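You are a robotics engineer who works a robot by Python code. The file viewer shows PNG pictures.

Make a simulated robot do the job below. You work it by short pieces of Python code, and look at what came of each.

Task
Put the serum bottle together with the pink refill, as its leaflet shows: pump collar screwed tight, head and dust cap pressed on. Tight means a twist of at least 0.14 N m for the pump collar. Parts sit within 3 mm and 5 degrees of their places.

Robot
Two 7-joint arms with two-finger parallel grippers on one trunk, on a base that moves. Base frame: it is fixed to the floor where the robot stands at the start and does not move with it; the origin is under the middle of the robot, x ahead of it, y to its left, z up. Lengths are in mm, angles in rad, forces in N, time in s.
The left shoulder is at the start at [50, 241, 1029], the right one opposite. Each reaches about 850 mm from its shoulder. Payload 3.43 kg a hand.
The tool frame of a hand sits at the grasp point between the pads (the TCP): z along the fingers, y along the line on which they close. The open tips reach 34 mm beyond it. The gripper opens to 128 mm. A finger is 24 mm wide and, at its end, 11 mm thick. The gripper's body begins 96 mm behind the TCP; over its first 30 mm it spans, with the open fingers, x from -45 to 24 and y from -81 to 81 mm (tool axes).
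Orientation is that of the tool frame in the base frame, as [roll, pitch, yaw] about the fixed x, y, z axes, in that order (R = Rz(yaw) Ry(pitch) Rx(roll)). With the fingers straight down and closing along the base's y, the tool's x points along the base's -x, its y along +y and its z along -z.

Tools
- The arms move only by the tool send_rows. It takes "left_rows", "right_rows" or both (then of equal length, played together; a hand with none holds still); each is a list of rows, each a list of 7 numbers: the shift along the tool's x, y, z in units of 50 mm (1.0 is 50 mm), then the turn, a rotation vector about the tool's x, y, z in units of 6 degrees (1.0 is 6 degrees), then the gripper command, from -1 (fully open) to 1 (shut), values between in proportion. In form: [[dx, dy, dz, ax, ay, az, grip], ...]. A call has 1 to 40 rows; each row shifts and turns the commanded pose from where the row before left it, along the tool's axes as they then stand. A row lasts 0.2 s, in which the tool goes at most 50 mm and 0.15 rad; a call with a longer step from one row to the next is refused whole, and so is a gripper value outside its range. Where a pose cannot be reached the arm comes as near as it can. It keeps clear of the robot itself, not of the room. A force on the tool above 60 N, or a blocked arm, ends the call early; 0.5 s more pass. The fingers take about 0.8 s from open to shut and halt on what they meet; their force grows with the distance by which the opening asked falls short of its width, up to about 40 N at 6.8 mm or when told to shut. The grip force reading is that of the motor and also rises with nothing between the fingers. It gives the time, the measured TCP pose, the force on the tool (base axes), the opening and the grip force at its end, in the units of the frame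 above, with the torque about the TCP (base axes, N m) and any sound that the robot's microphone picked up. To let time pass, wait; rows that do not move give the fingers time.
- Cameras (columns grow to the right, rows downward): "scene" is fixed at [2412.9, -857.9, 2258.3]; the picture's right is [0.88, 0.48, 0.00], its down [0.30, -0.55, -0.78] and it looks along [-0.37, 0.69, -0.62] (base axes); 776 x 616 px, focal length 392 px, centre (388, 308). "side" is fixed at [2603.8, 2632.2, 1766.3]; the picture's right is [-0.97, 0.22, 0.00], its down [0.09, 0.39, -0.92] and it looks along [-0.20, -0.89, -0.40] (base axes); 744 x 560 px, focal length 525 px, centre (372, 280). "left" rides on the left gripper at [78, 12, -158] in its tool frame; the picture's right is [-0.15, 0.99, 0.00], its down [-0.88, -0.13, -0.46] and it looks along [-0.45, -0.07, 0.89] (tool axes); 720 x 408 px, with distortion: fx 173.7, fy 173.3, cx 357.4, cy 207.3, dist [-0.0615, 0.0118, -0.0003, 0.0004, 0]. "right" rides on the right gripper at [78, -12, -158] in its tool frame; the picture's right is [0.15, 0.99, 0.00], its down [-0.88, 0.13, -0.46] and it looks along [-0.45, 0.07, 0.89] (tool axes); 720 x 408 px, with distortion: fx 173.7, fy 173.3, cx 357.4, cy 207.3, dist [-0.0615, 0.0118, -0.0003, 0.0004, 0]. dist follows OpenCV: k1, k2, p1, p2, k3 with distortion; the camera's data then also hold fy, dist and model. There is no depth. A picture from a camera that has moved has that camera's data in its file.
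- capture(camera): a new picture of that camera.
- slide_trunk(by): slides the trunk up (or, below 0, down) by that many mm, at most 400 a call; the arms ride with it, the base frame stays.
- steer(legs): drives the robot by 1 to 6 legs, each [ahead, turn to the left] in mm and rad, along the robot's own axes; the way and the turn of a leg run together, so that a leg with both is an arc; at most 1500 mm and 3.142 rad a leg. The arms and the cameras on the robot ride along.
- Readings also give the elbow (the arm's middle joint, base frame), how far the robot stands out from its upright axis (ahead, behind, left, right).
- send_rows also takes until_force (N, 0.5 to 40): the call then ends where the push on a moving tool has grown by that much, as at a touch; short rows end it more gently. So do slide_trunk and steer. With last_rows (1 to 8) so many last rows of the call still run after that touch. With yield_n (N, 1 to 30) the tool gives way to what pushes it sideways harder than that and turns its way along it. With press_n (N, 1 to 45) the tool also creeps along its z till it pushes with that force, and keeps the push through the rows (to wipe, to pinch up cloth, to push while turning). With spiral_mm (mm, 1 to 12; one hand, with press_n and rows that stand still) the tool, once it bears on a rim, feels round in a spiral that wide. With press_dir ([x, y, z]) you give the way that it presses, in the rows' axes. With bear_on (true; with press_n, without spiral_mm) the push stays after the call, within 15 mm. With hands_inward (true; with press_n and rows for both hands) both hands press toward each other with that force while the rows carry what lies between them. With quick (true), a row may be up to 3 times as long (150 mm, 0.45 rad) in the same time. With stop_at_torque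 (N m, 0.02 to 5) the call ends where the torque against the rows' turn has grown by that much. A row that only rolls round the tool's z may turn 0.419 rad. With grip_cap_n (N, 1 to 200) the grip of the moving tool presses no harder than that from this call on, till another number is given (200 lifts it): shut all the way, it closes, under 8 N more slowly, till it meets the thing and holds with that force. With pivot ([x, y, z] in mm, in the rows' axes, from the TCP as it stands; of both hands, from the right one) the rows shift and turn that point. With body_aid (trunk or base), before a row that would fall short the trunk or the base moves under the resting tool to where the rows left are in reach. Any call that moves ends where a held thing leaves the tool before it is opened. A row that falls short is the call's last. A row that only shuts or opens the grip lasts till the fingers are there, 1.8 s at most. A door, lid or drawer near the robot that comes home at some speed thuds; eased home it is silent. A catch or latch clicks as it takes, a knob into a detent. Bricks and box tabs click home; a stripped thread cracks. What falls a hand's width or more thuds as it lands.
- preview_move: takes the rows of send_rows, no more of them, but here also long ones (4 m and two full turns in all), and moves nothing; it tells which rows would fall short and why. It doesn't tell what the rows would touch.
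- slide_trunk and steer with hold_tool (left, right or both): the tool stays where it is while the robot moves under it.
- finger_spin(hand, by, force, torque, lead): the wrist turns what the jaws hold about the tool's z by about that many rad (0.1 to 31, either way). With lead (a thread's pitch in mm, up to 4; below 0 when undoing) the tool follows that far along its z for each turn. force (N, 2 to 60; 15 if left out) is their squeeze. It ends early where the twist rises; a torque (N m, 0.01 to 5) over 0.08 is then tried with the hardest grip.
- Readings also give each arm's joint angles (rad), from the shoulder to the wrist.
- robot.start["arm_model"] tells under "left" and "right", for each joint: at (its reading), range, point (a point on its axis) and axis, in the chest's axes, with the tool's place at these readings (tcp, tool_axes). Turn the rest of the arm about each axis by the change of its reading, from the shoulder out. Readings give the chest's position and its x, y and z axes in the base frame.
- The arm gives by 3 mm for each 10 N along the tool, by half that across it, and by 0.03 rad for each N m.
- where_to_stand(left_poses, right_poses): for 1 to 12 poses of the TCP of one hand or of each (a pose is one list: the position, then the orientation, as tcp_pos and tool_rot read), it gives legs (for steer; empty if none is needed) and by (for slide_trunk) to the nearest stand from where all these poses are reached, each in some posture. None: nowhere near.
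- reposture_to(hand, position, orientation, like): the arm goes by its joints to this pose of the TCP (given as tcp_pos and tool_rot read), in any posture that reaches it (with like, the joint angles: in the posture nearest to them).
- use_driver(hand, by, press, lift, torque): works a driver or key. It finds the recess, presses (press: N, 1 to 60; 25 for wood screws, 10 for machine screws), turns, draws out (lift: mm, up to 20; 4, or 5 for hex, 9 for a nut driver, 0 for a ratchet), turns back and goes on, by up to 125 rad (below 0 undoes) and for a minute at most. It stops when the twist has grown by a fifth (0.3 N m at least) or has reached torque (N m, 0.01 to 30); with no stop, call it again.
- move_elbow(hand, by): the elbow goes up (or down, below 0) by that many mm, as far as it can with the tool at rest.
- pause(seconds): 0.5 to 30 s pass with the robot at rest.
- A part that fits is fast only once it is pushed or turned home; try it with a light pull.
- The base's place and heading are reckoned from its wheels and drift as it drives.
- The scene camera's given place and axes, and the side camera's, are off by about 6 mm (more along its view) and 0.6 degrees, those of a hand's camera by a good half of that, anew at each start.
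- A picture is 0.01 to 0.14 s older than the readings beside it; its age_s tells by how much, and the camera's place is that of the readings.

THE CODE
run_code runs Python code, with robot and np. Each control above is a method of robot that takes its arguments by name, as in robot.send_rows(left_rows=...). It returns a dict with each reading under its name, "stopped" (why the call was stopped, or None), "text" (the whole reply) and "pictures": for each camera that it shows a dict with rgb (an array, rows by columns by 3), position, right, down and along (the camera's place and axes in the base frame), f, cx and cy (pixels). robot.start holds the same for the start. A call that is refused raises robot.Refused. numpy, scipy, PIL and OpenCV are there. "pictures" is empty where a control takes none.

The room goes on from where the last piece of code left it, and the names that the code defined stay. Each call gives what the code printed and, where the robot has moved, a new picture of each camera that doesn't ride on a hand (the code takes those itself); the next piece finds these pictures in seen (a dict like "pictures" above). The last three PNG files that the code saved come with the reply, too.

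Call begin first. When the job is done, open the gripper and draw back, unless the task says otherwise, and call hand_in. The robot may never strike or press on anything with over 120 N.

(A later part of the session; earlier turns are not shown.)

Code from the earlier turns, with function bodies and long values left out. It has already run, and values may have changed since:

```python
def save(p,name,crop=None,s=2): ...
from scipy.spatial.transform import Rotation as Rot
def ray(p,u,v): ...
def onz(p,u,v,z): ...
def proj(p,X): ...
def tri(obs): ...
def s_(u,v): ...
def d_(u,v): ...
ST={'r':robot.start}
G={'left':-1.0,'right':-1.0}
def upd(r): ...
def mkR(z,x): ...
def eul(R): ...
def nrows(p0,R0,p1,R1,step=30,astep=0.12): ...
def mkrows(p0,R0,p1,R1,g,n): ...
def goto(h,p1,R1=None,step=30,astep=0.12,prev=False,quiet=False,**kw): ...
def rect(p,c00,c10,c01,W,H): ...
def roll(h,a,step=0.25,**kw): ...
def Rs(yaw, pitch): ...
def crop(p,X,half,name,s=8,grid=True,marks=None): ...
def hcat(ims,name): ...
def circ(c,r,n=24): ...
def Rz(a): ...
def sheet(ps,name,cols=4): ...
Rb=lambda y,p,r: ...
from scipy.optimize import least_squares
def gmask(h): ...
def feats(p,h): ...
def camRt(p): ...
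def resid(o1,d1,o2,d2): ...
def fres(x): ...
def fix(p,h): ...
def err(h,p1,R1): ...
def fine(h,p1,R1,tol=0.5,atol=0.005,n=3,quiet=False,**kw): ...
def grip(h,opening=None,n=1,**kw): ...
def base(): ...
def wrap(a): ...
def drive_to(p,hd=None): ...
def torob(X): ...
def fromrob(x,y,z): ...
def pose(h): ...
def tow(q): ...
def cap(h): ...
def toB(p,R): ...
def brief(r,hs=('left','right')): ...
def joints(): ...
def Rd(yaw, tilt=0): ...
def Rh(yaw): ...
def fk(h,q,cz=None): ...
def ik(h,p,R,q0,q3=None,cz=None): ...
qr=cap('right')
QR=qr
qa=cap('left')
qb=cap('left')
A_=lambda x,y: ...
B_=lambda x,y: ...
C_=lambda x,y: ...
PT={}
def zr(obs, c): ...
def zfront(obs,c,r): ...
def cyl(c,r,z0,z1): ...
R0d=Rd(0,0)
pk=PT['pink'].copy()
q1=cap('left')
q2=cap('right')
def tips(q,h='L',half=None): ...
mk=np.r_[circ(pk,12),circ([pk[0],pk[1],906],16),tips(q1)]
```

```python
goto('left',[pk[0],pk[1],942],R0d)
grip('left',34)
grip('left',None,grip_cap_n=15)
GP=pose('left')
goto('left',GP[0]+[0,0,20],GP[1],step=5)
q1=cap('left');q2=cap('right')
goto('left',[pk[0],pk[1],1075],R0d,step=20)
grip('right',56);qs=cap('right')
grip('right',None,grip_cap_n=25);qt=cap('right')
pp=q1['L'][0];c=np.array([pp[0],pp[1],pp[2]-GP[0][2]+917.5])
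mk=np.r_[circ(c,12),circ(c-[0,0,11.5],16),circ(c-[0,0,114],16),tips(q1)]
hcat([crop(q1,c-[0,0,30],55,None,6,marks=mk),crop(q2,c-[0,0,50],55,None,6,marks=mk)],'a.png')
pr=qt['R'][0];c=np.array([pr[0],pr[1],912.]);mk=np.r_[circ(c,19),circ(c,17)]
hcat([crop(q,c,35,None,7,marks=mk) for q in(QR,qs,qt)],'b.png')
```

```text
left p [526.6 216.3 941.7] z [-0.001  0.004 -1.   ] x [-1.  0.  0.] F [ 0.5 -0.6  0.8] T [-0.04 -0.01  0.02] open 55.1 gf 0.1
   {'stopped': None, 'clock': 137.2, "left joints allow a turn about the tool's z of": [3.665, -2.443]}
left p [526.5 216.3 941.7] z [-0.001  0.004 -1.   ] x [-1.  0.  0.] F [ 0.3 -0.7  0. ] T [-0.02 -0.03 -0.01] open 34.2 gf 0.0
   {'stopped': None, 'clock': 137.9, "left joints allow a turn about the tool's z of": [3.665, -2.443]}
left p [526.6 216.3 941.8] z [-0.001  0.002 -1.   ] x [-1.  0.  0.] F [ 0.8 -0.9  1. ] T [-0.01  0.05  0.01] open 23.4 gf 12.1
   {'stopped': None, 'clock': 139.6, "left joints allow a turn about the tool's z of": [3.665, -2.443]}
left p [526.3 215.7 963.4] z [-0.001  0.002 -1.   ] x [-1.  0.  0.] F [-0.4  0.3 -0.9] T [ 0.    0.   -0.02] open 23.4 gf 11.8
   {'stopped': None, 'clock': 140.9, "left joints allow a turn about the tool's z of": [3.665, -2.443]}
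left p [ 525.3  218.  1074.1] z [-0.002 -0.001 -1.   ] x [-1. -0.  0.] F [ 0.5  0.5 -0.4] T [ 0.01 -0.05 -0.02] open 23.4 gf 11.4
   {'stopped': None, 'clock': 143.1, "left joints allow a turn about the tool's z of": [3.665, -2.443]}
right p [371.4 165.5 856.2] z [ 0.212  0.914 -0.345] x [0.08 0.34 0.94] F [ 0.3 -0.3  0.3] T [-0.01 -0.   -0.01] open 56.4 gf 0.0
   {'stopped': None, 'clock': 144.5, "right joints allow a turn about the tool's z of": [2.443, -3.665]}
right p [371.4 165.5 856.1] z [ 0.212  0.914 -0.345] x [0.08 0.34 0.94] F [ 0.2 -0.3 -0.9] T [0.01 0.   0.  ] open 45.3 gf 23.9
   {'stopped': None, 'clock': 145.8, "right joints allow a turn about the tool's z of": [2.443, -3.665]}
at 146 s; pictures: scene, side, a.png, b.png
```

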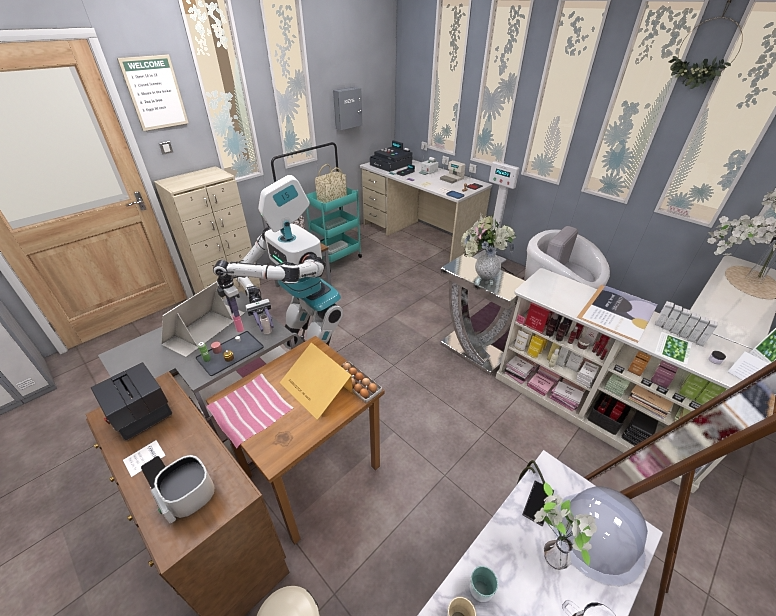

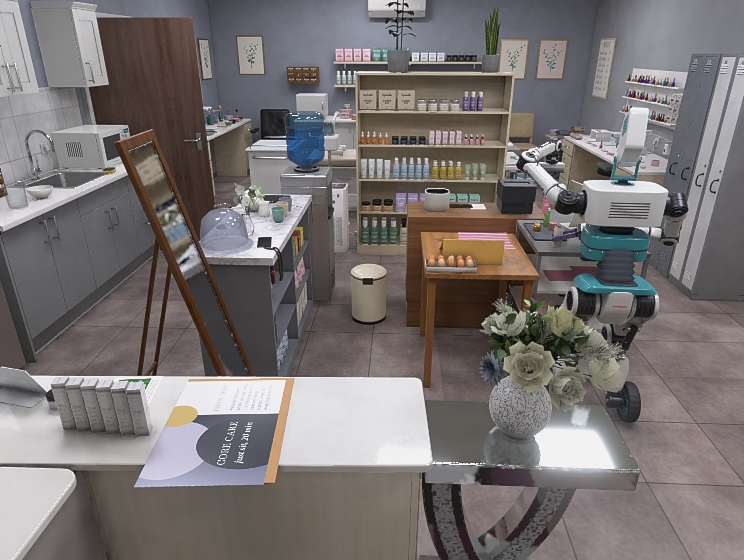

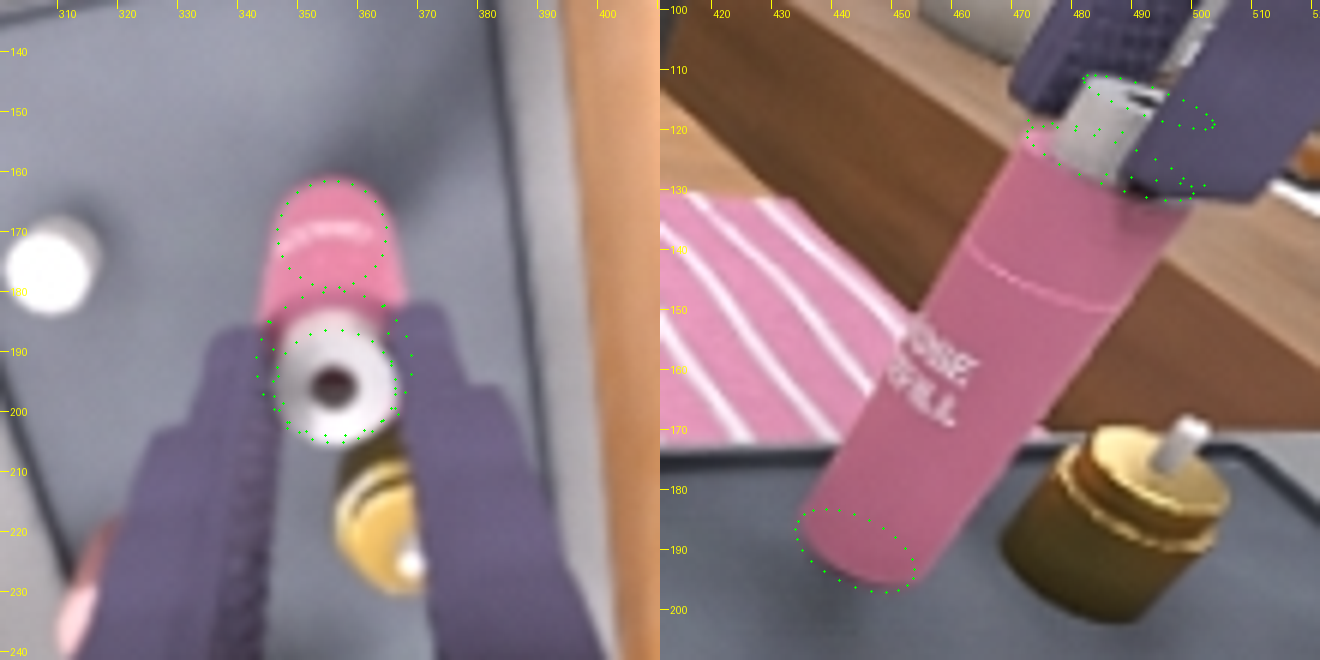

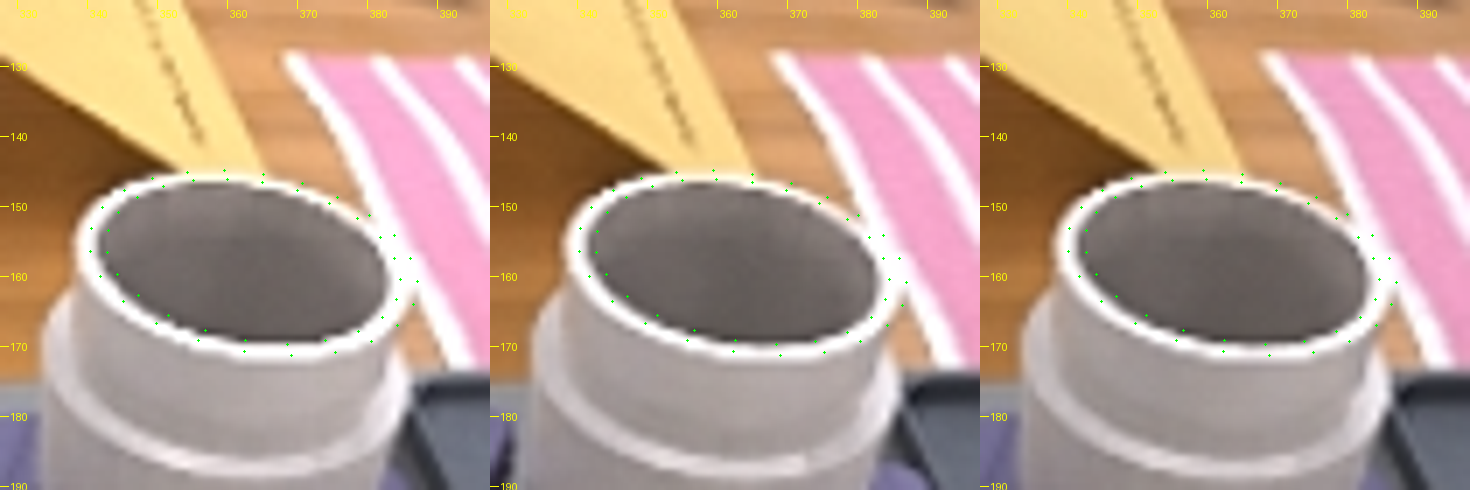

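```python
AX=np.array([371.0,165.5])
goto('left',[AX[0],AX[1]+10,1080],R0d,step=20)
q0=cap('left')
fine('left',[AX[0],AX[1],1058],R0d,step=8,tol=0.4,atol=0.004);joints()
q1=cap('left');q2=cap('right')
p,R=q1['L'];cb=p+R[:,2]*138.3;c=np.array([AX[0],AX[1],912.])
mk=np.r_[circ(c,19),circ(cb,16)]
hcat([crop(q0,c,30,None,8,marks=circ(c,19)),crop(q1,c,30,None,8,marks=mk)],'a.png');crop(q2,c+[0,0,15],50,'b.png',10,marks=mk)
save(q2,'r.png')
```

```text
left p [ 370.7  176.4 1079.4] z [ 0.007  0.005 -1.   ] x [-1.   -0.   -0.01] F [-0.1  0.3  0. ] T [-0.02  0.02  0.  ] open 23.4 gf 11.9
   {'stopped': None, 'clock': 148.1, "left joints allow a turn about the tool's z of": [4.363, -2.269]}
err [-0.51  -2.208 -1.2  ] [ 0.001 -0.     0.005]
left p [ 371.5  167.7 1059.2] z [-0.    -0.001 -1.   ] x [-1.  0.  0.] F [-0.2 -0.2 -1.4] T [-0.05 -0.03  0.07] open 23.4 gf 12.0
   {'stopped': None, 'clock': 150.8, "left joints allow a turn about the tool's z of": [4.363, -2.269]}
left [2.26, 0.749, -1.819, 1.986, 2.117, -1.592, 1.176] elbow [ 241.14   435.757 1277.4  ]
right [0.745, 0.396, -1.346, 1.929, -2.424, 0.475, 0.108] elbow [ 255.783 -341.742  914.5  ]
chest [   2.912    0.026 1127.8  ] [1012.7, 663.6, -1.858]
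b.png origin 316 89 scale 10
at 151 s; pictures: scene, side, a.png, b.png, r.png
```

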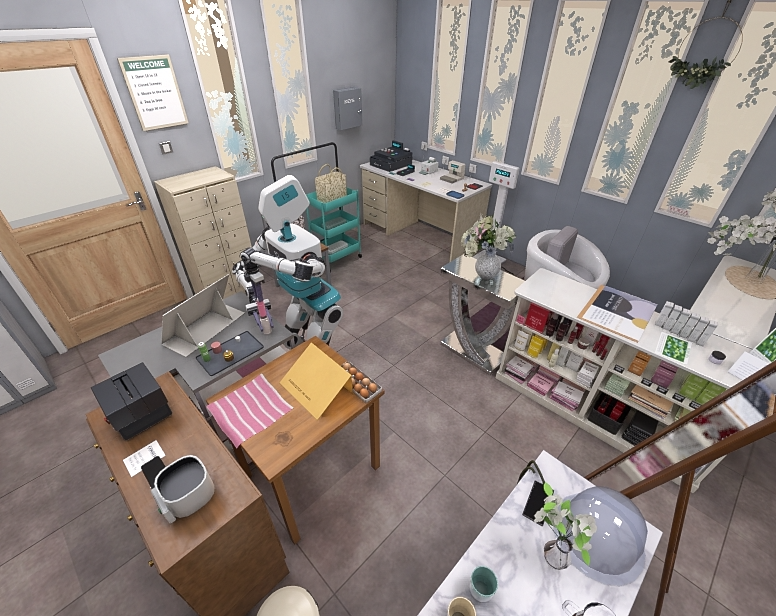

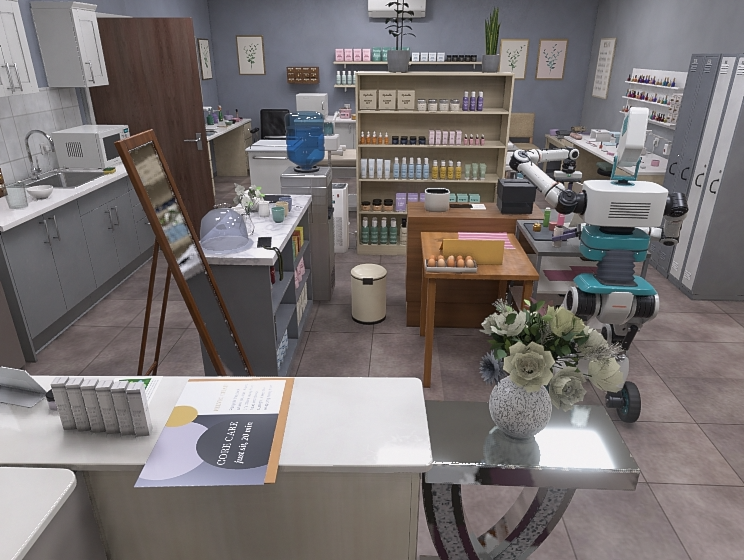

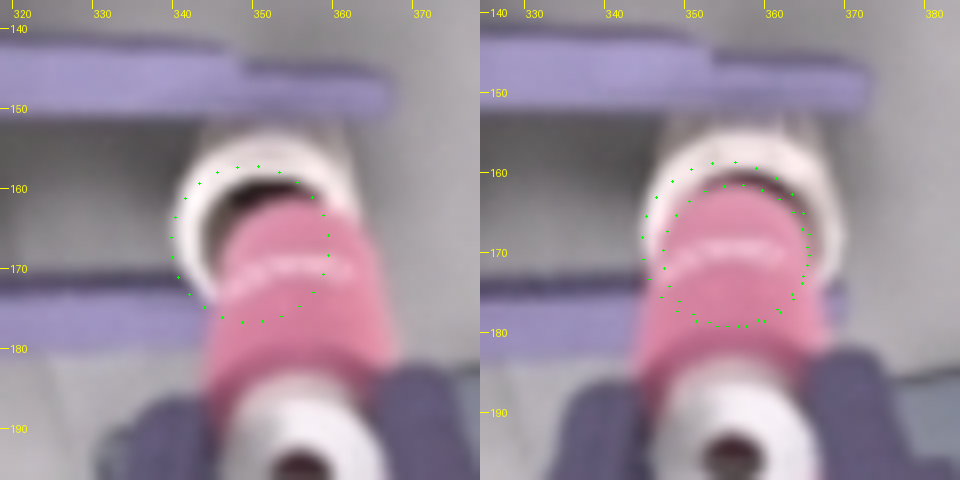

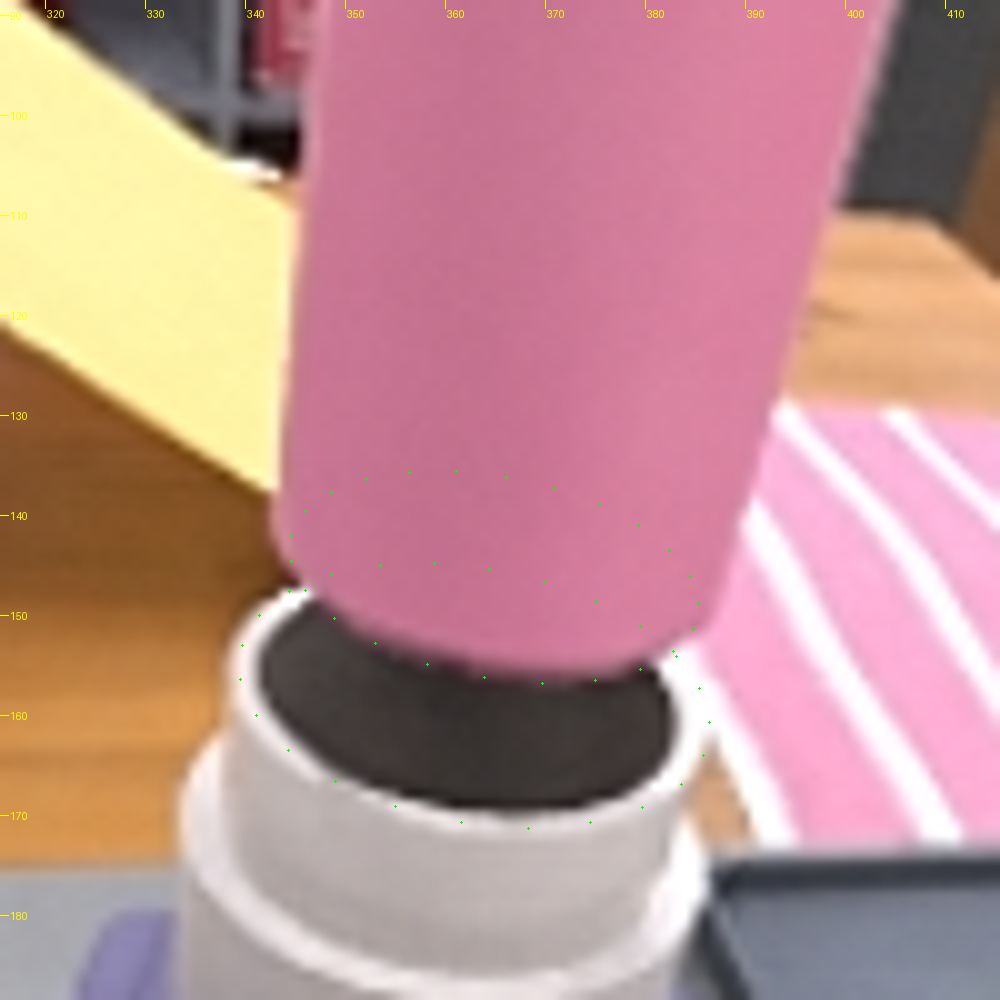

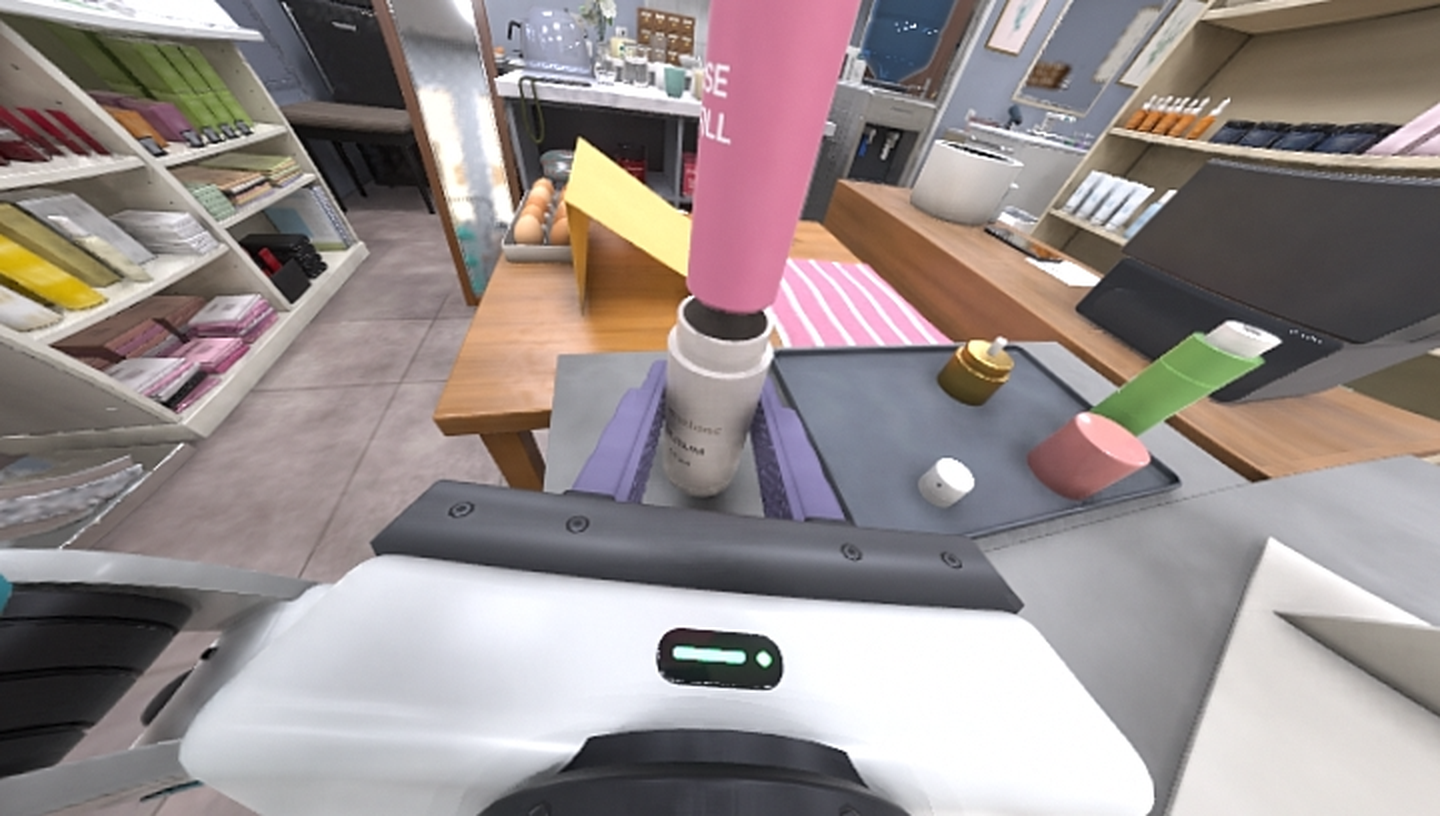

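```python
from scipy.ndimage import map_coordinates
def edges(q,c,r,sign,w=2.5,n=60,ch=None,arc=None,thr=8):
    img=np.asarray(q['rgb']).astype(float);g=img.mean(2) if ch is None else img@np.array(ch,float)
    P=circ(c,r,n);Po=circ(c,r+0.5,n);uv=proj(q,P);t=np.roll(uv,-1,0)-np.roll(uv,1,0)
    nn=np.stack([t[:,1],-t[:,0]],1);nn/=np.linalg.norm(nn,axis=1,keepdims=True)
    nn*=np.sign(((proj(q,Po)-uv)*nn).sum(1))[:,None]
    s=np.arange(-w,w+.01,0.1);out=[];ang=np.linspace(0,360,n,endpoint=False)
    for i in range(n):
        if arc is not None and not ((ang[i]-arc[0])%360<=(arc[1]-arc[0])%360): continue
        pts=uv[i]+s[:,None]*nn[i];v=map_coordinates(g,[pts[:,1],pts[:,0]],order=3,prefilter=True) if 0 else map_coordinates(g,[pts[:,1],pts[:,0]],order=1)
        d=np.convolve(np.gradient(v,0.1),np.ones(9)/9,'same');d=abs(d) if sign==0 else d*sign
        k=np.argmax(d[4:-4])+4
        if d[k]>thr: out.append(pts[k])
    return np.array(out)
def cres(q,E,c,r):
    uv=proj(q,circ(c,r,360));d=np.linalg.norm(E[:,None]-uv[None],axis=2);k=d.argmin(1)
    t=uv[(k+1)%360]-uv[k-1];nn=np.stack([t[:,1],-t[:,0]],1);nn/=np.linalg.norm(nn,axis=1,keepdims=True)
    return ((E-uv[k])*nn).sum(1)
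def fitc(views,c,r,fixz=False,fixr=False,it=3,**kw):
    x=np.r_[c,r].astype(float);free=[0,1]+([] if fixz else [2])+([] if fixr else [3])
    for _ in range(it):
        Es=[edges(q,x[:3],x[3],**{**kw,**k}) for q,k in views]
        def f(y):
            z=x.copy();z[free]=y
            return np.concatenate([cres(q,E,z[:3],z[3]) for (q,k),E in zip(views,Es)])
        s=least_squares(f,x[free],loss='soft_l1',f_scale=0.3,diff_step=None,x_scale=1.0);x[free]=s.x
    return x,round(float(np.median(abs(s.fun))),2),[len(E) for E in Es]
goto('left',[420,166,1066],R0d,step=15);qa=cap('left');qr=cap('right')
goto('left',[400,215,1066],R0d,step=15);qb=cap('left')
goto('left',[400,125,1066],R0d,step=15);qc=cap('left')
for q in(qa,qb,qc): print('left',fitc([(q,{})],[371,168,911.5],16.5,fixz=True,sign=1))
print('right',fitc([(qt,{})],[371,166,911.5],17,fixz=True,sign=1))
print('all',fitc([(qa,{}),(qb,{}),(qc,{}),(qt,{})],[371,168,911],17,sign=1))
hcat([crop(q,[371,168,911],20,None,10,marks=circ([371,168,911],17)) for q in(qa,qb,qc)],'a.png')
goto('left',[371,167,1064],R0d,step=15)
def rel(h,d,rv=(0,0,0),n=1,**kw):
    p,R=pose(h);rows=mkrows(p,R,p+np.array(d,float),Rot.from_rotvec(rv).as_matrix()@R,G[h],n)
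    return upd(robot.send_rows(**{h+'_rows':rows},**kw))
for d in [0,0,.5,.5,.5,.5,-.5,-.5,-.5,-.5,0]:
    rel('left',[0,d,0]);p,R=pose('left');print(d,p,R[:,2])
```

```text
left p [ 419.9  166.2 1064.9] z [-0.001  0.001 -1.   ] x [-1.    0.01  0.  ] F [ 0.7 -0.1 -0.4] T [-0.02 -0.03 -0.01] open 23.4 gf 11.6
   {'stopped': None, 'clock': 152.0, "left joints allow a turn about the tool's z of": [4.189, -2.269]}
left p [ 399.8  215.5 1066.6] z [ 0.002 -0.002 -1.   ] x [-1. -0. -0.] F [ 0.2  0.7 -0.2] T [-0.02 -0.02  0.01] open 23.4 gf 11.9
   {'stopped': None, 'clock': 153.2, "left joints allow a turn about the tool's z of": [4.189, -2.269]}
left p [ 400.5  125.  1066.2] z [-0.008 -0.003 -1.   ] x [-1.   -0.    0.01] F [-0.5  0.4 -0.1] T [-0.03 -0.02 -0.01] open 23.4 gf 12.2
   {'stopped': None, 'clock': 154.9, "left joints allow a turn about the tool's z of": [4.363, -2.269]}
left (array([370.329, 168.862, 911.5  ,  16.433]), 0.11, [60])
left (array([371.237, 169.11 , 911.5  ,  16.228]), 0.19, [60])
left (array([371.479, 167.382, 911.5  ,  16.379]), 0.2, [60])
right (array([370.5  , 165.65 , 911.5  ,  16.939]), 0.11, [60])
all (array([371.237, 168.336, 909.793,  16.856]), 0.38, [60, 60, 60, 60])
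left p [ 370.7  165.4 1062.5] z [ 0.004  0.003 -1.   ] x [-1. -0. -0.] F [-0.7  0.1 -1.4] T [-0.03 -0.04  0.01] open 23.4 gf 11.5
   {'stopped': None, 'clock': 156.1, "left joints allow a turn about the tool's z of": [4.363, -2.269]}
0 [ 370.915  165.134 1062.4  ] [ 0.002  0.005 -1.   ]
0 [ 370.943  165.038 1062.3  ] [ 0.002  0.005 -1.   ]
0.5 [ 370.943  165.038 1062.3  ] [ 0.002  0.003 -1.   ]
0.5 [ 370.292  167.244 1063.9  ] [ 0.004  0.003 -1.   ]
0.5 [ 369.575  167.553 1064.3  ] [ 0.002  0.003 -1.   ]
0.5 [ 369.603  167.457 1064.4  ] [ 0.002  0.003 -1.   ]
-0.5 [ 369.603  167.457 1064.4  ] [ 0.004  0.005 -1.   ]
-0.5 [ 369.603  167.457 1064.4  ] [ 0.004  0.005 -1.   ]
-0.5 [ 370.863  166.369 1062.3  ] [ 0.002  0.005 -1.   ]
-0.5 [ 370.27   166.611 1063.7  ] [ 0.002  0.005 -1.   ]
0 [ 370.338  166.736 1064.   ] [-0.002  0.006 -1.   ]
at 162 s; pictures: scene, side, a.png
```

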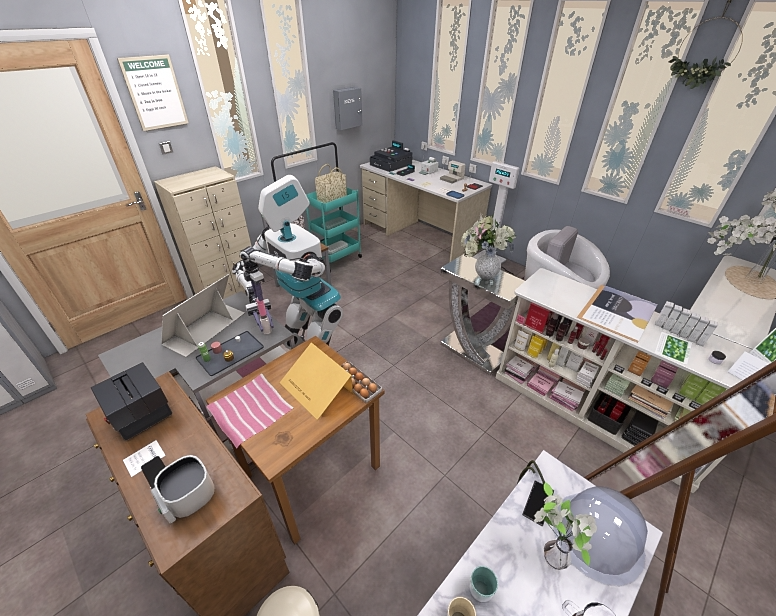

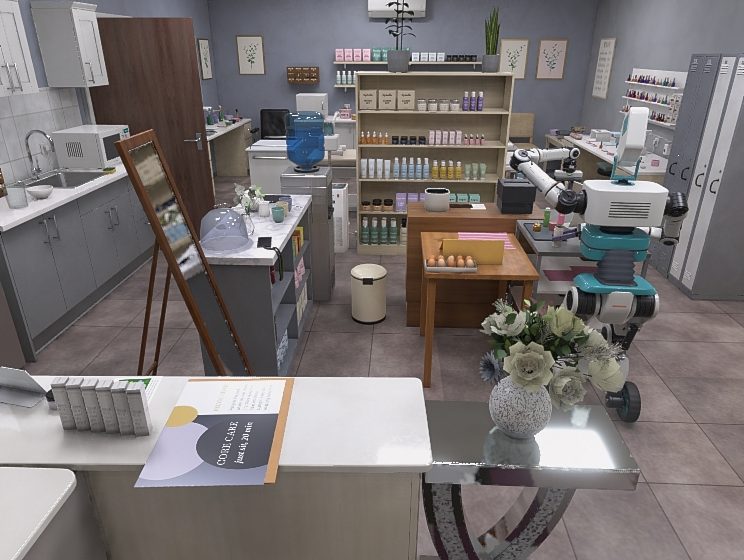

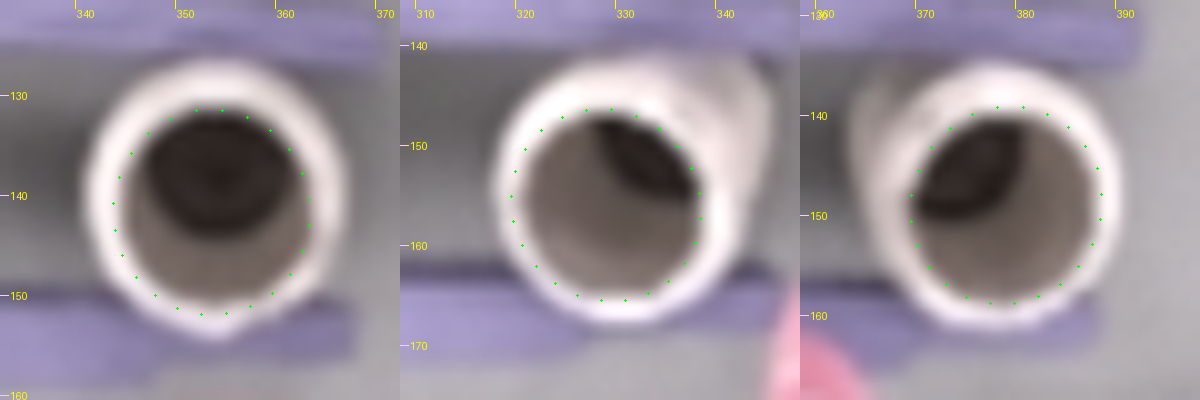

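```python
AX=np.array([371.0,168.2]);RIM=910.
r=rel('left',[0.4,1.7,-11],n=4);brief(r,('left',))
q1=cap('left');q2=cap('right')
r=rel('left',[0,0,-14],n=14,until_force=2.5);brief(r)
q3=cap('right')
c=np.r_[AX,RIM]
hcat([crop(q1,c,25,None,9),crop(q2,c,38,None,6),crop(q3,c,38,None,6)],'a.png')
```

```text
left p [ 370.2  167.8 1051.9] z [ 0.003 -0.001 -1.   ] x [-1. -0. -0.] F [ 0.3  0.1 -0.7] T [ 0.03  0.01 -0.02] open 23.4 gf 11.6
   {'stopped': None, 'clock': 163.2, "left joints allow a turn about the tool's z of": [4.363, -2.094]}
left p [ 371.4  167.7 1038.2] z [ 0.004  0.008 -1.   ] x [-1. -0. -0.] F [-0.7  0.8 -0.9] T [-0.03 -0.01  0.01] open 23.4 gf 11.6
right p [371.4 165.5 856.1] z [ 0.211  0.915 -0.345] x [0.08 0.34 0.94] F [-0.2 -0.4 -0.6] T [0.02 0.01 0.01] open 45.3 gf 24.6
   {'stopped': None, 'clock': 167.0, "left joints allow a turn about the tool's z of": [4.363, -2.094]}
at 167 s; pictures: scene, side, a.png
```

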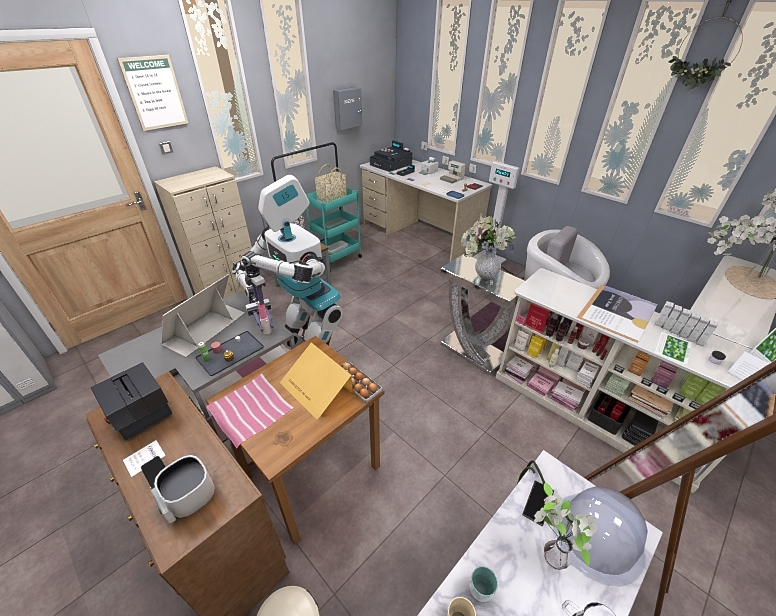

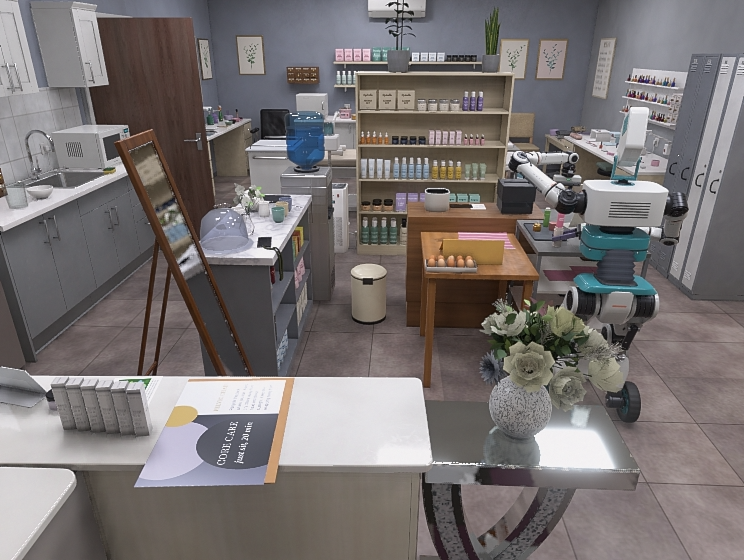

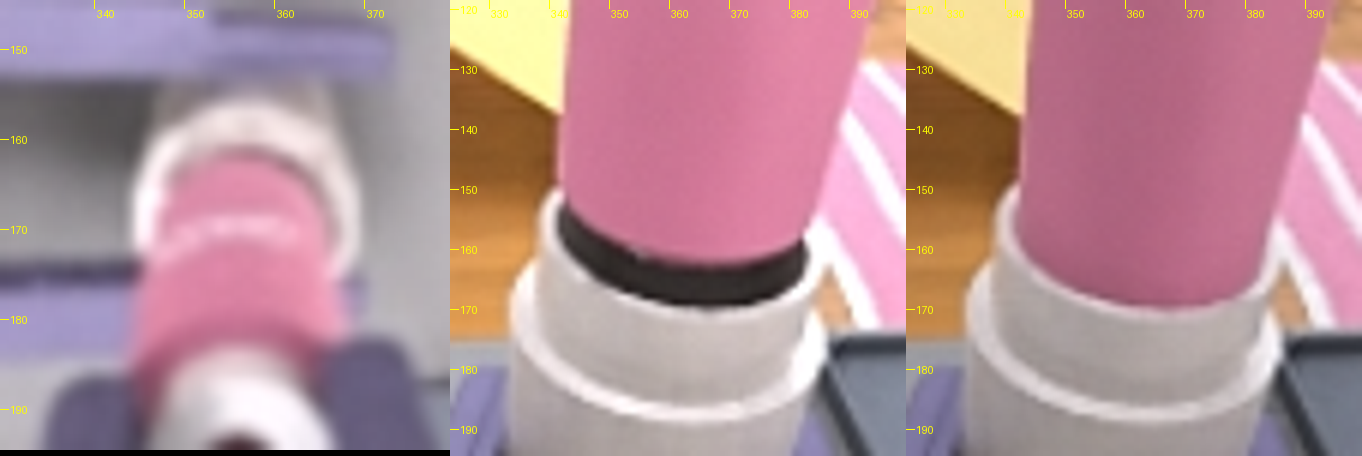

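```python
r=rel('left',[0,0,-78],n=26,until_force=4);brief(r)
if not r['stopped']:
    r=rel('left',[0,0,-17],n=20,until_force=3);brief(r)
q1=cap('left');q2=cap('right')
hcat([crop(q1,c,38,None,8),crop(q2,c,50,None,7)],'a.png')
```

```text
left p [371.4 168.5 960.6] z [ 0.004  0.004 -1.   ] x [-1. -0. -0.] F [-0.1  0.8 -0.2] T [-0.   -0.03  0.  ] open 23.4 gf 11.8
right p [371.2 165.1 856.1] z [ 0.211  0.915 -0.345] x [0.08 0.34 0.94] F [-1.4 -0.7  0.9] T [ 0.   -0.01 -0.01] open 45.3 gf 24.2
   {'stopped': None, 'clock': 173.4, "left joints allow a turn about the tool's z of": [4.363, -1.92]}
left p [370.4 168.1 945.9] z [ 0.004  0.002 -1.   ] x [-1. -0. -0.] F [ 0.3  1.  -0.2] T [ 0.02  0.02 -0.04] open 23.4 gf 11.5
right p [371.3 165.  856.1] z [ 0.211  0.915 -0.345] x [0.08 0.34 0.94] F [-0.7 -0.3 -0.3] T [-0.01 -0.01 -0.01] open 45.3 gf 23.8
   {'stopped': "stopped in row 20 (left hand): the force on the tool changed by as much as was asked; the commanded pose now lies on the row's line, as far along as the tool got", 'clock': 178.1, "left joints allow a turn about the tool's z of": [4.189, -1.92], 'stopped in row 20 (left hand)': "the force on the tool changed by as much as was asked; the commanded pose now lies on the row's line, as far along as the tool got"}
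at 178 s; pictures: scene, side, a.png
```

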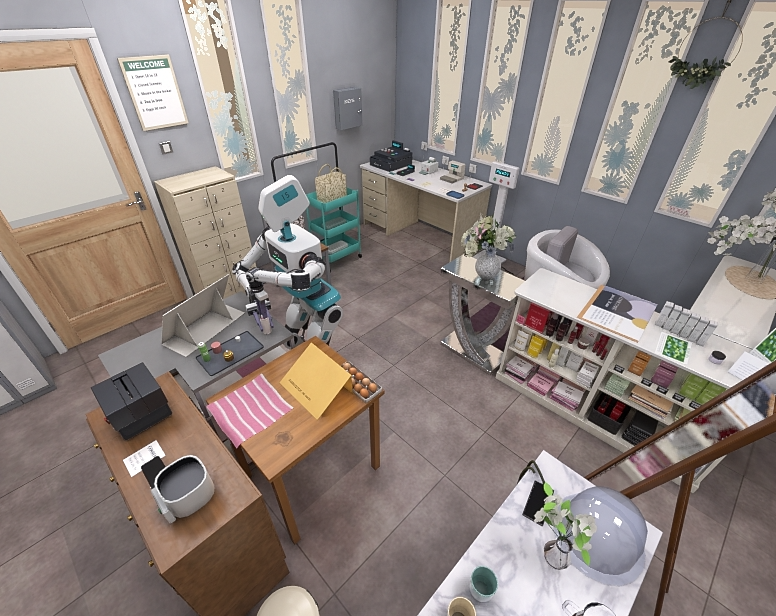

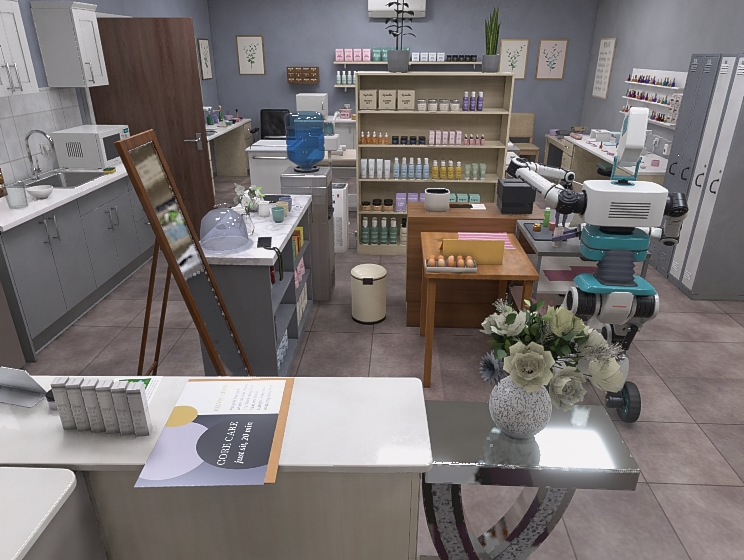

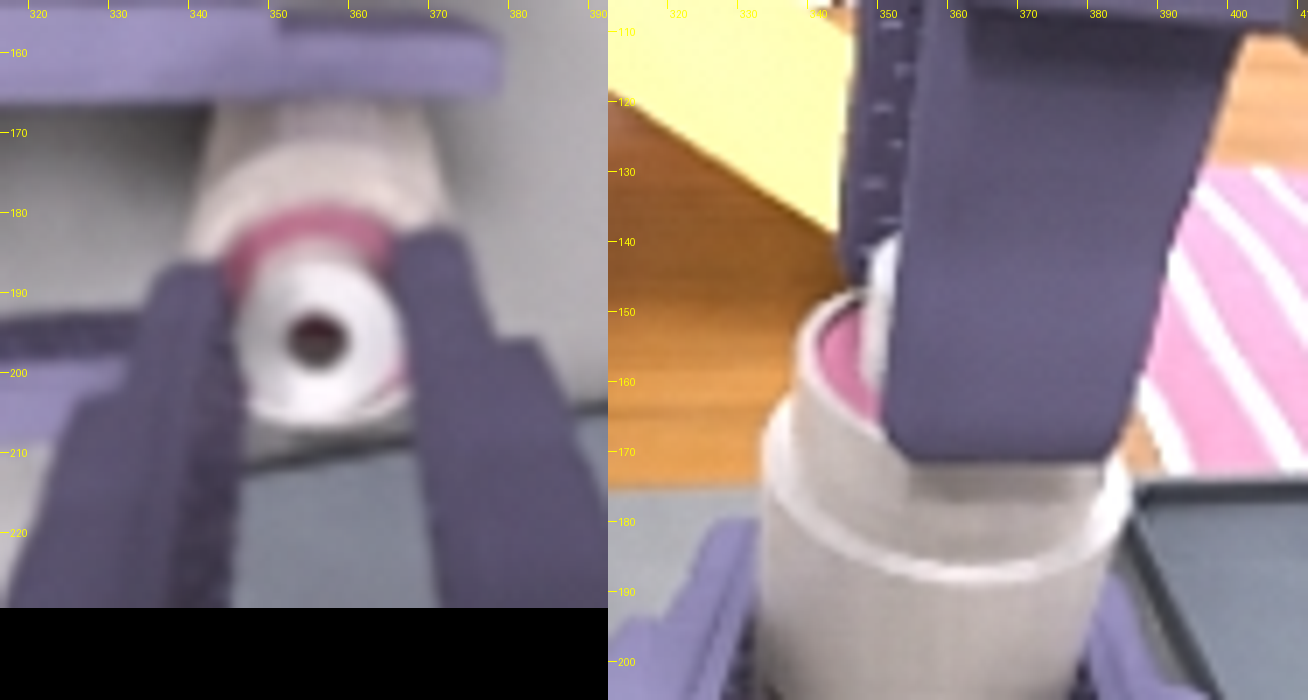

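```python
r=rel('left',[0,0,0.6]);
grip('left',40)
r=rel('left',[0,0,30],n=5);brief(r,('left',))
q1=cap('left');q2=cap('right')
grip('left',8)
r=rel('left',[0,0,-14],n=5);brief(r,('left',))
r=rel('left',[0,0,-12],n=16,until_force=7);brief(r,('left',))
r=upd(robot.pause(seconds=0.6));brief(r)
r=rel('left',[0,0,40],n=6);brief(r,('left',))
q3=cap('right');q4=cap('left')
hcat([crop(q1,c,30,None,7),crop(q2,c,40,None,6),crop(q3,c,40,None,6)],'a.png')
```

```text
left p [371.6 168.1 946.8] z [ 0.004  0.004 -1.   ] x [-1. -0. -0.] F [-0.2 -0.4  0.6] T [ 0.03 -0.01  0.01] open 39.5 gf 0.1
   {'stopped': None, 'clock': 179.3, "left joints allow a turn about the tool's z of": [4.189, -1.92]}
left p [369.9 166.5 975.8] z [ 0.004  0.004 -1.   ] x [-1. -0. -0.] F [-0.8 -0.4 -0.1] T [-0.    0.04  0.  ] open 39.5 gf 0.0
   {'stopped': None, 'clock': 180.7, "left joints allow a turn about the tool's z of": [4.363, -2.094]}
left p [369.9 166.5 975.9] z [ 0.004  0.004 -1.   ] x [-1. -0. -0.] F [ 1.  -0.4 -0.6] T [-0.01  0.01 -0.02] open 9.1 gf 0.0
   {'stopped': None, 'clock': 183.0, "left joints allow a turn about the tool's z of": [4.363, -2.094]}
left p [371.3 167.8 961.8] z [ 0.004  0.004 -1.   ] x [-1. -0. -0.] F [-0.  -0.3 -0.2] T [-0.01 -0.01 -0.01] open 9.1 gf 0.0
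   {'stopped': None, 'clock': 184.3, "left joints allow a turn about the tool's z of": [4.363, -1.92]}
left p [371.6 167.2 953.2] z [ 0.004  0.004 -1.   ] x [-1. -0. -0.] F [-0.6  0.4 -0.3] T [-0.03 -0.02  0.03] open 9.1 gf 0.1
   {'stopped': "stopped in row 16 (left hand): the force on the tool changed by as much as was asked; the commanded pose now lies on the row's line, as far along as the tool got", 'clock': 188.3, "left joints allow a turn about the tool's z of": [4.363, -1.92], 'stopped in row 16 (left hand)': "the force on the tool changed by as much as was asked; the commanded pose now lies on the row's line, as far along as the tool got"}
left p [371.6 167.2 953.2] z [ 0.004  0.002 -1.   ] x [-1. -0. -0.] F [ 0.6 -1.1 -0.2] T [-0.03 -0.02 -0.04] open 9.1 gf 0.0
right p [371.3 165.2 856.1] z [ 0.209  0.915 -0.346] x [0.08 0.34 0.94] F [ 0.1  0.3 -0.2] T [-0.03 -0.01  0.02] open 45.3 gf 24.0
   {'stopped': None, 'clock': 188.9}
left p [371.  166.8 994. ] z [ 0.004  0.002 -1.   ] x [-1. -0. -0.] F [-0.3  0.2  0.6] T [0.01 0.02 0.  ] open 9.1 gf 0.0
   {'stopped': None, 'clock': 190.5, "left joints allow a turn about the tool's z of": [4.363, -2.094]}
at 190 s; pictures: scene, side, a.png
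```

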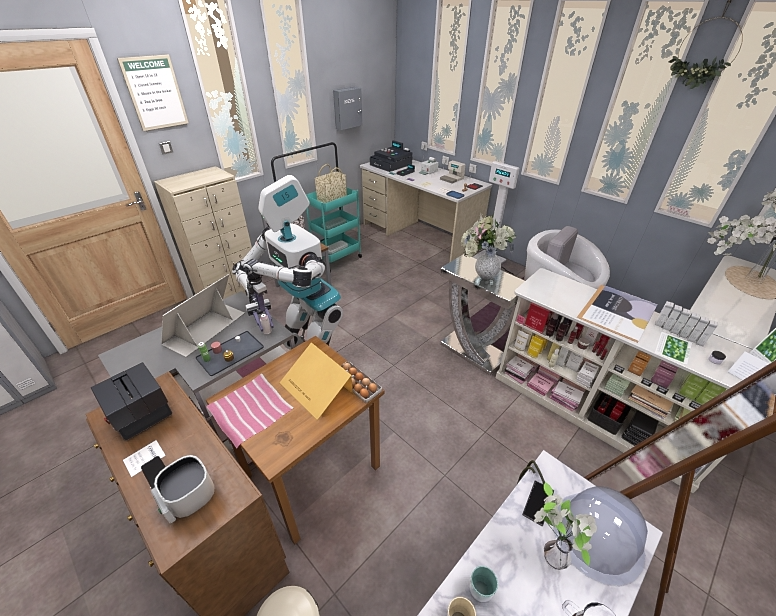

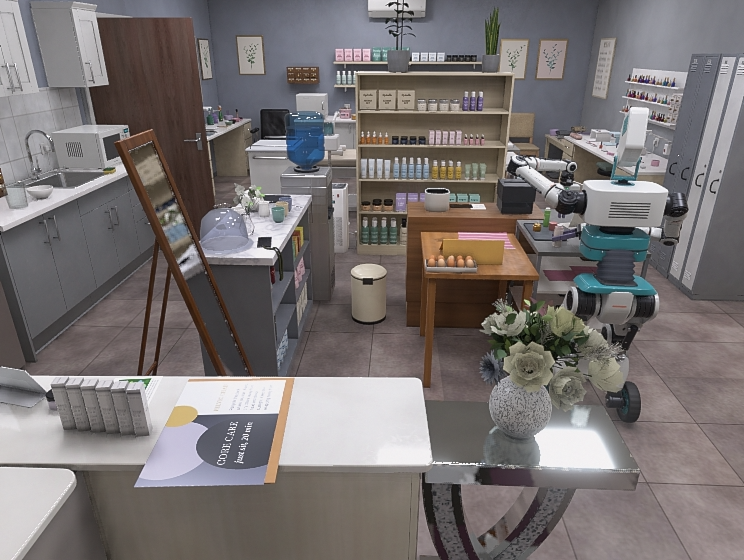

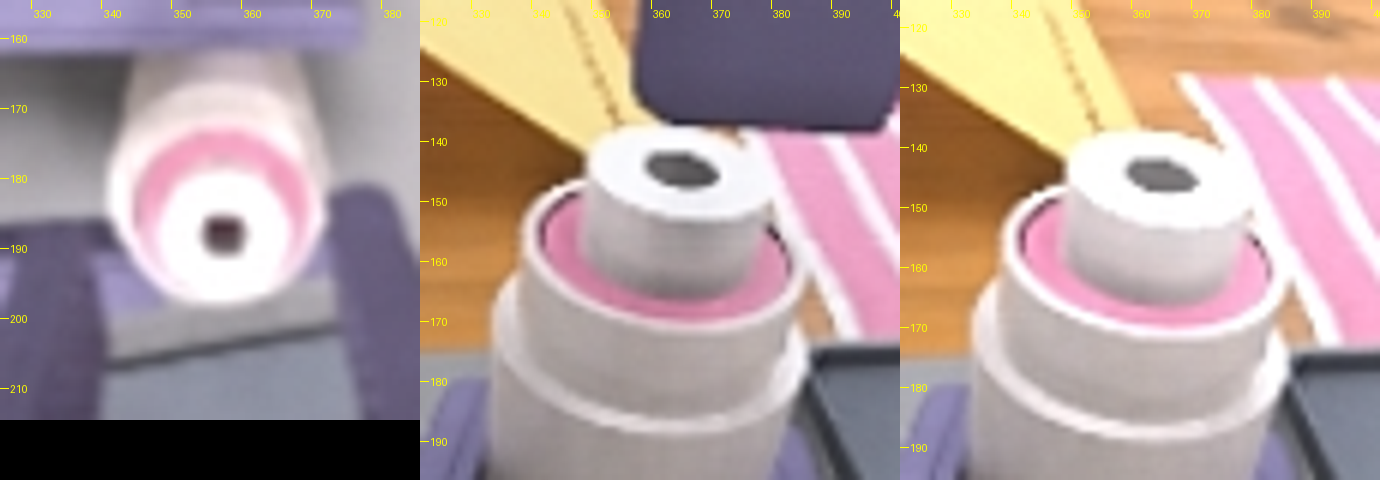

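```python
goto('left',[450,200,1000],R0d,step=25)
grip('left',60)
co=np.array([620.6,226.2,845.5])
goto('left',[co[0],co[1],915],R0d,step=25);joints()
q1=cap('left')
goto('left',[co[0],co[1],880],R0d,step=12)
q2=cap('left');q3=cap('right')
mk=np.r_[circ(co,18),circ([co[0],co[1],833],21.5),circ([co[0],co[1],803.5],21.5),circ([co[0],co[1],859],3.3,8)]
hcat([crop(q1,co,36,None,7,marks=mk),crop(q2,co,36,None,7,marks=np.r_[mk,tips(q2)]),crop(q3,co,36,None,7,marks=np.r_[mk,tips(q3)])],'a.png')
goto('left',[co[0],co[1],843],R0d,prev=True)
```

```text
left p [ 449.4  200.  1000.1] z [ 0.002  0.003 -1.   ] x [-1. -0. -0.] F [-0.   0.4 -0.3] T [-0.01 -0.02  0.01] open 9.1 gf 0.2
   {'stopped': None, 'clock': 191.9, "left joints allow a turn about the tool's z of": [4.014, -2.094]}
left p [ 449.7  200.2 1000.1] z [-0.     0.003 -1.   ] x [-1. -0. -0.] F [ 0.3  0.4 -0.2] T [-0.02  0.03  0.01] open 59.4 gf 0.0
   {'stopped': None, 'clock': 192.6, "left joints allow a turn about the tool's z of": [4.014, -2.094]}
left p [620.8 226.3 915.7] z [-0.005 -0.001 -1.   ] x [-1. -0.  0.] F [-0.4  0.4  0. ] T [-0.02 -0.03 -0.03] open 59.4 gf 0.0
   {'stopped': None, 'clock': 194.7, "left joints allow a turn about the tool's z of": [3.491, -2.618]}
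left [1.754, 0.386, -1.915, 0.883, 1.88, -1.477, 0.456] elbow [ 343.605  338.082 1177.2  ]
right [0.745, 0.398, -1.346, 1.932, -2.426, 0.478, 0.11] elbow [ 254.852 -342.121  916.8  ]
chest [   3.285   -0.177 1126.9  ] [1012.7, 663.6, -1.858]
left p [622.  227.5 878.9] z [ 0.001  0.002 -1.   ] x [-1. -0. -0.] F [ 0.1 -0.5  0.6] T [-0.01 -0.    0.  ] open 59.4 gf 0.1
   {'stopped': None, 'clock': 195.8, "left joints allow a turn about the tool's z of": [3.491, -2.618]}
every row is in reach
at 196 s; pictures: scene, side, a.png
```

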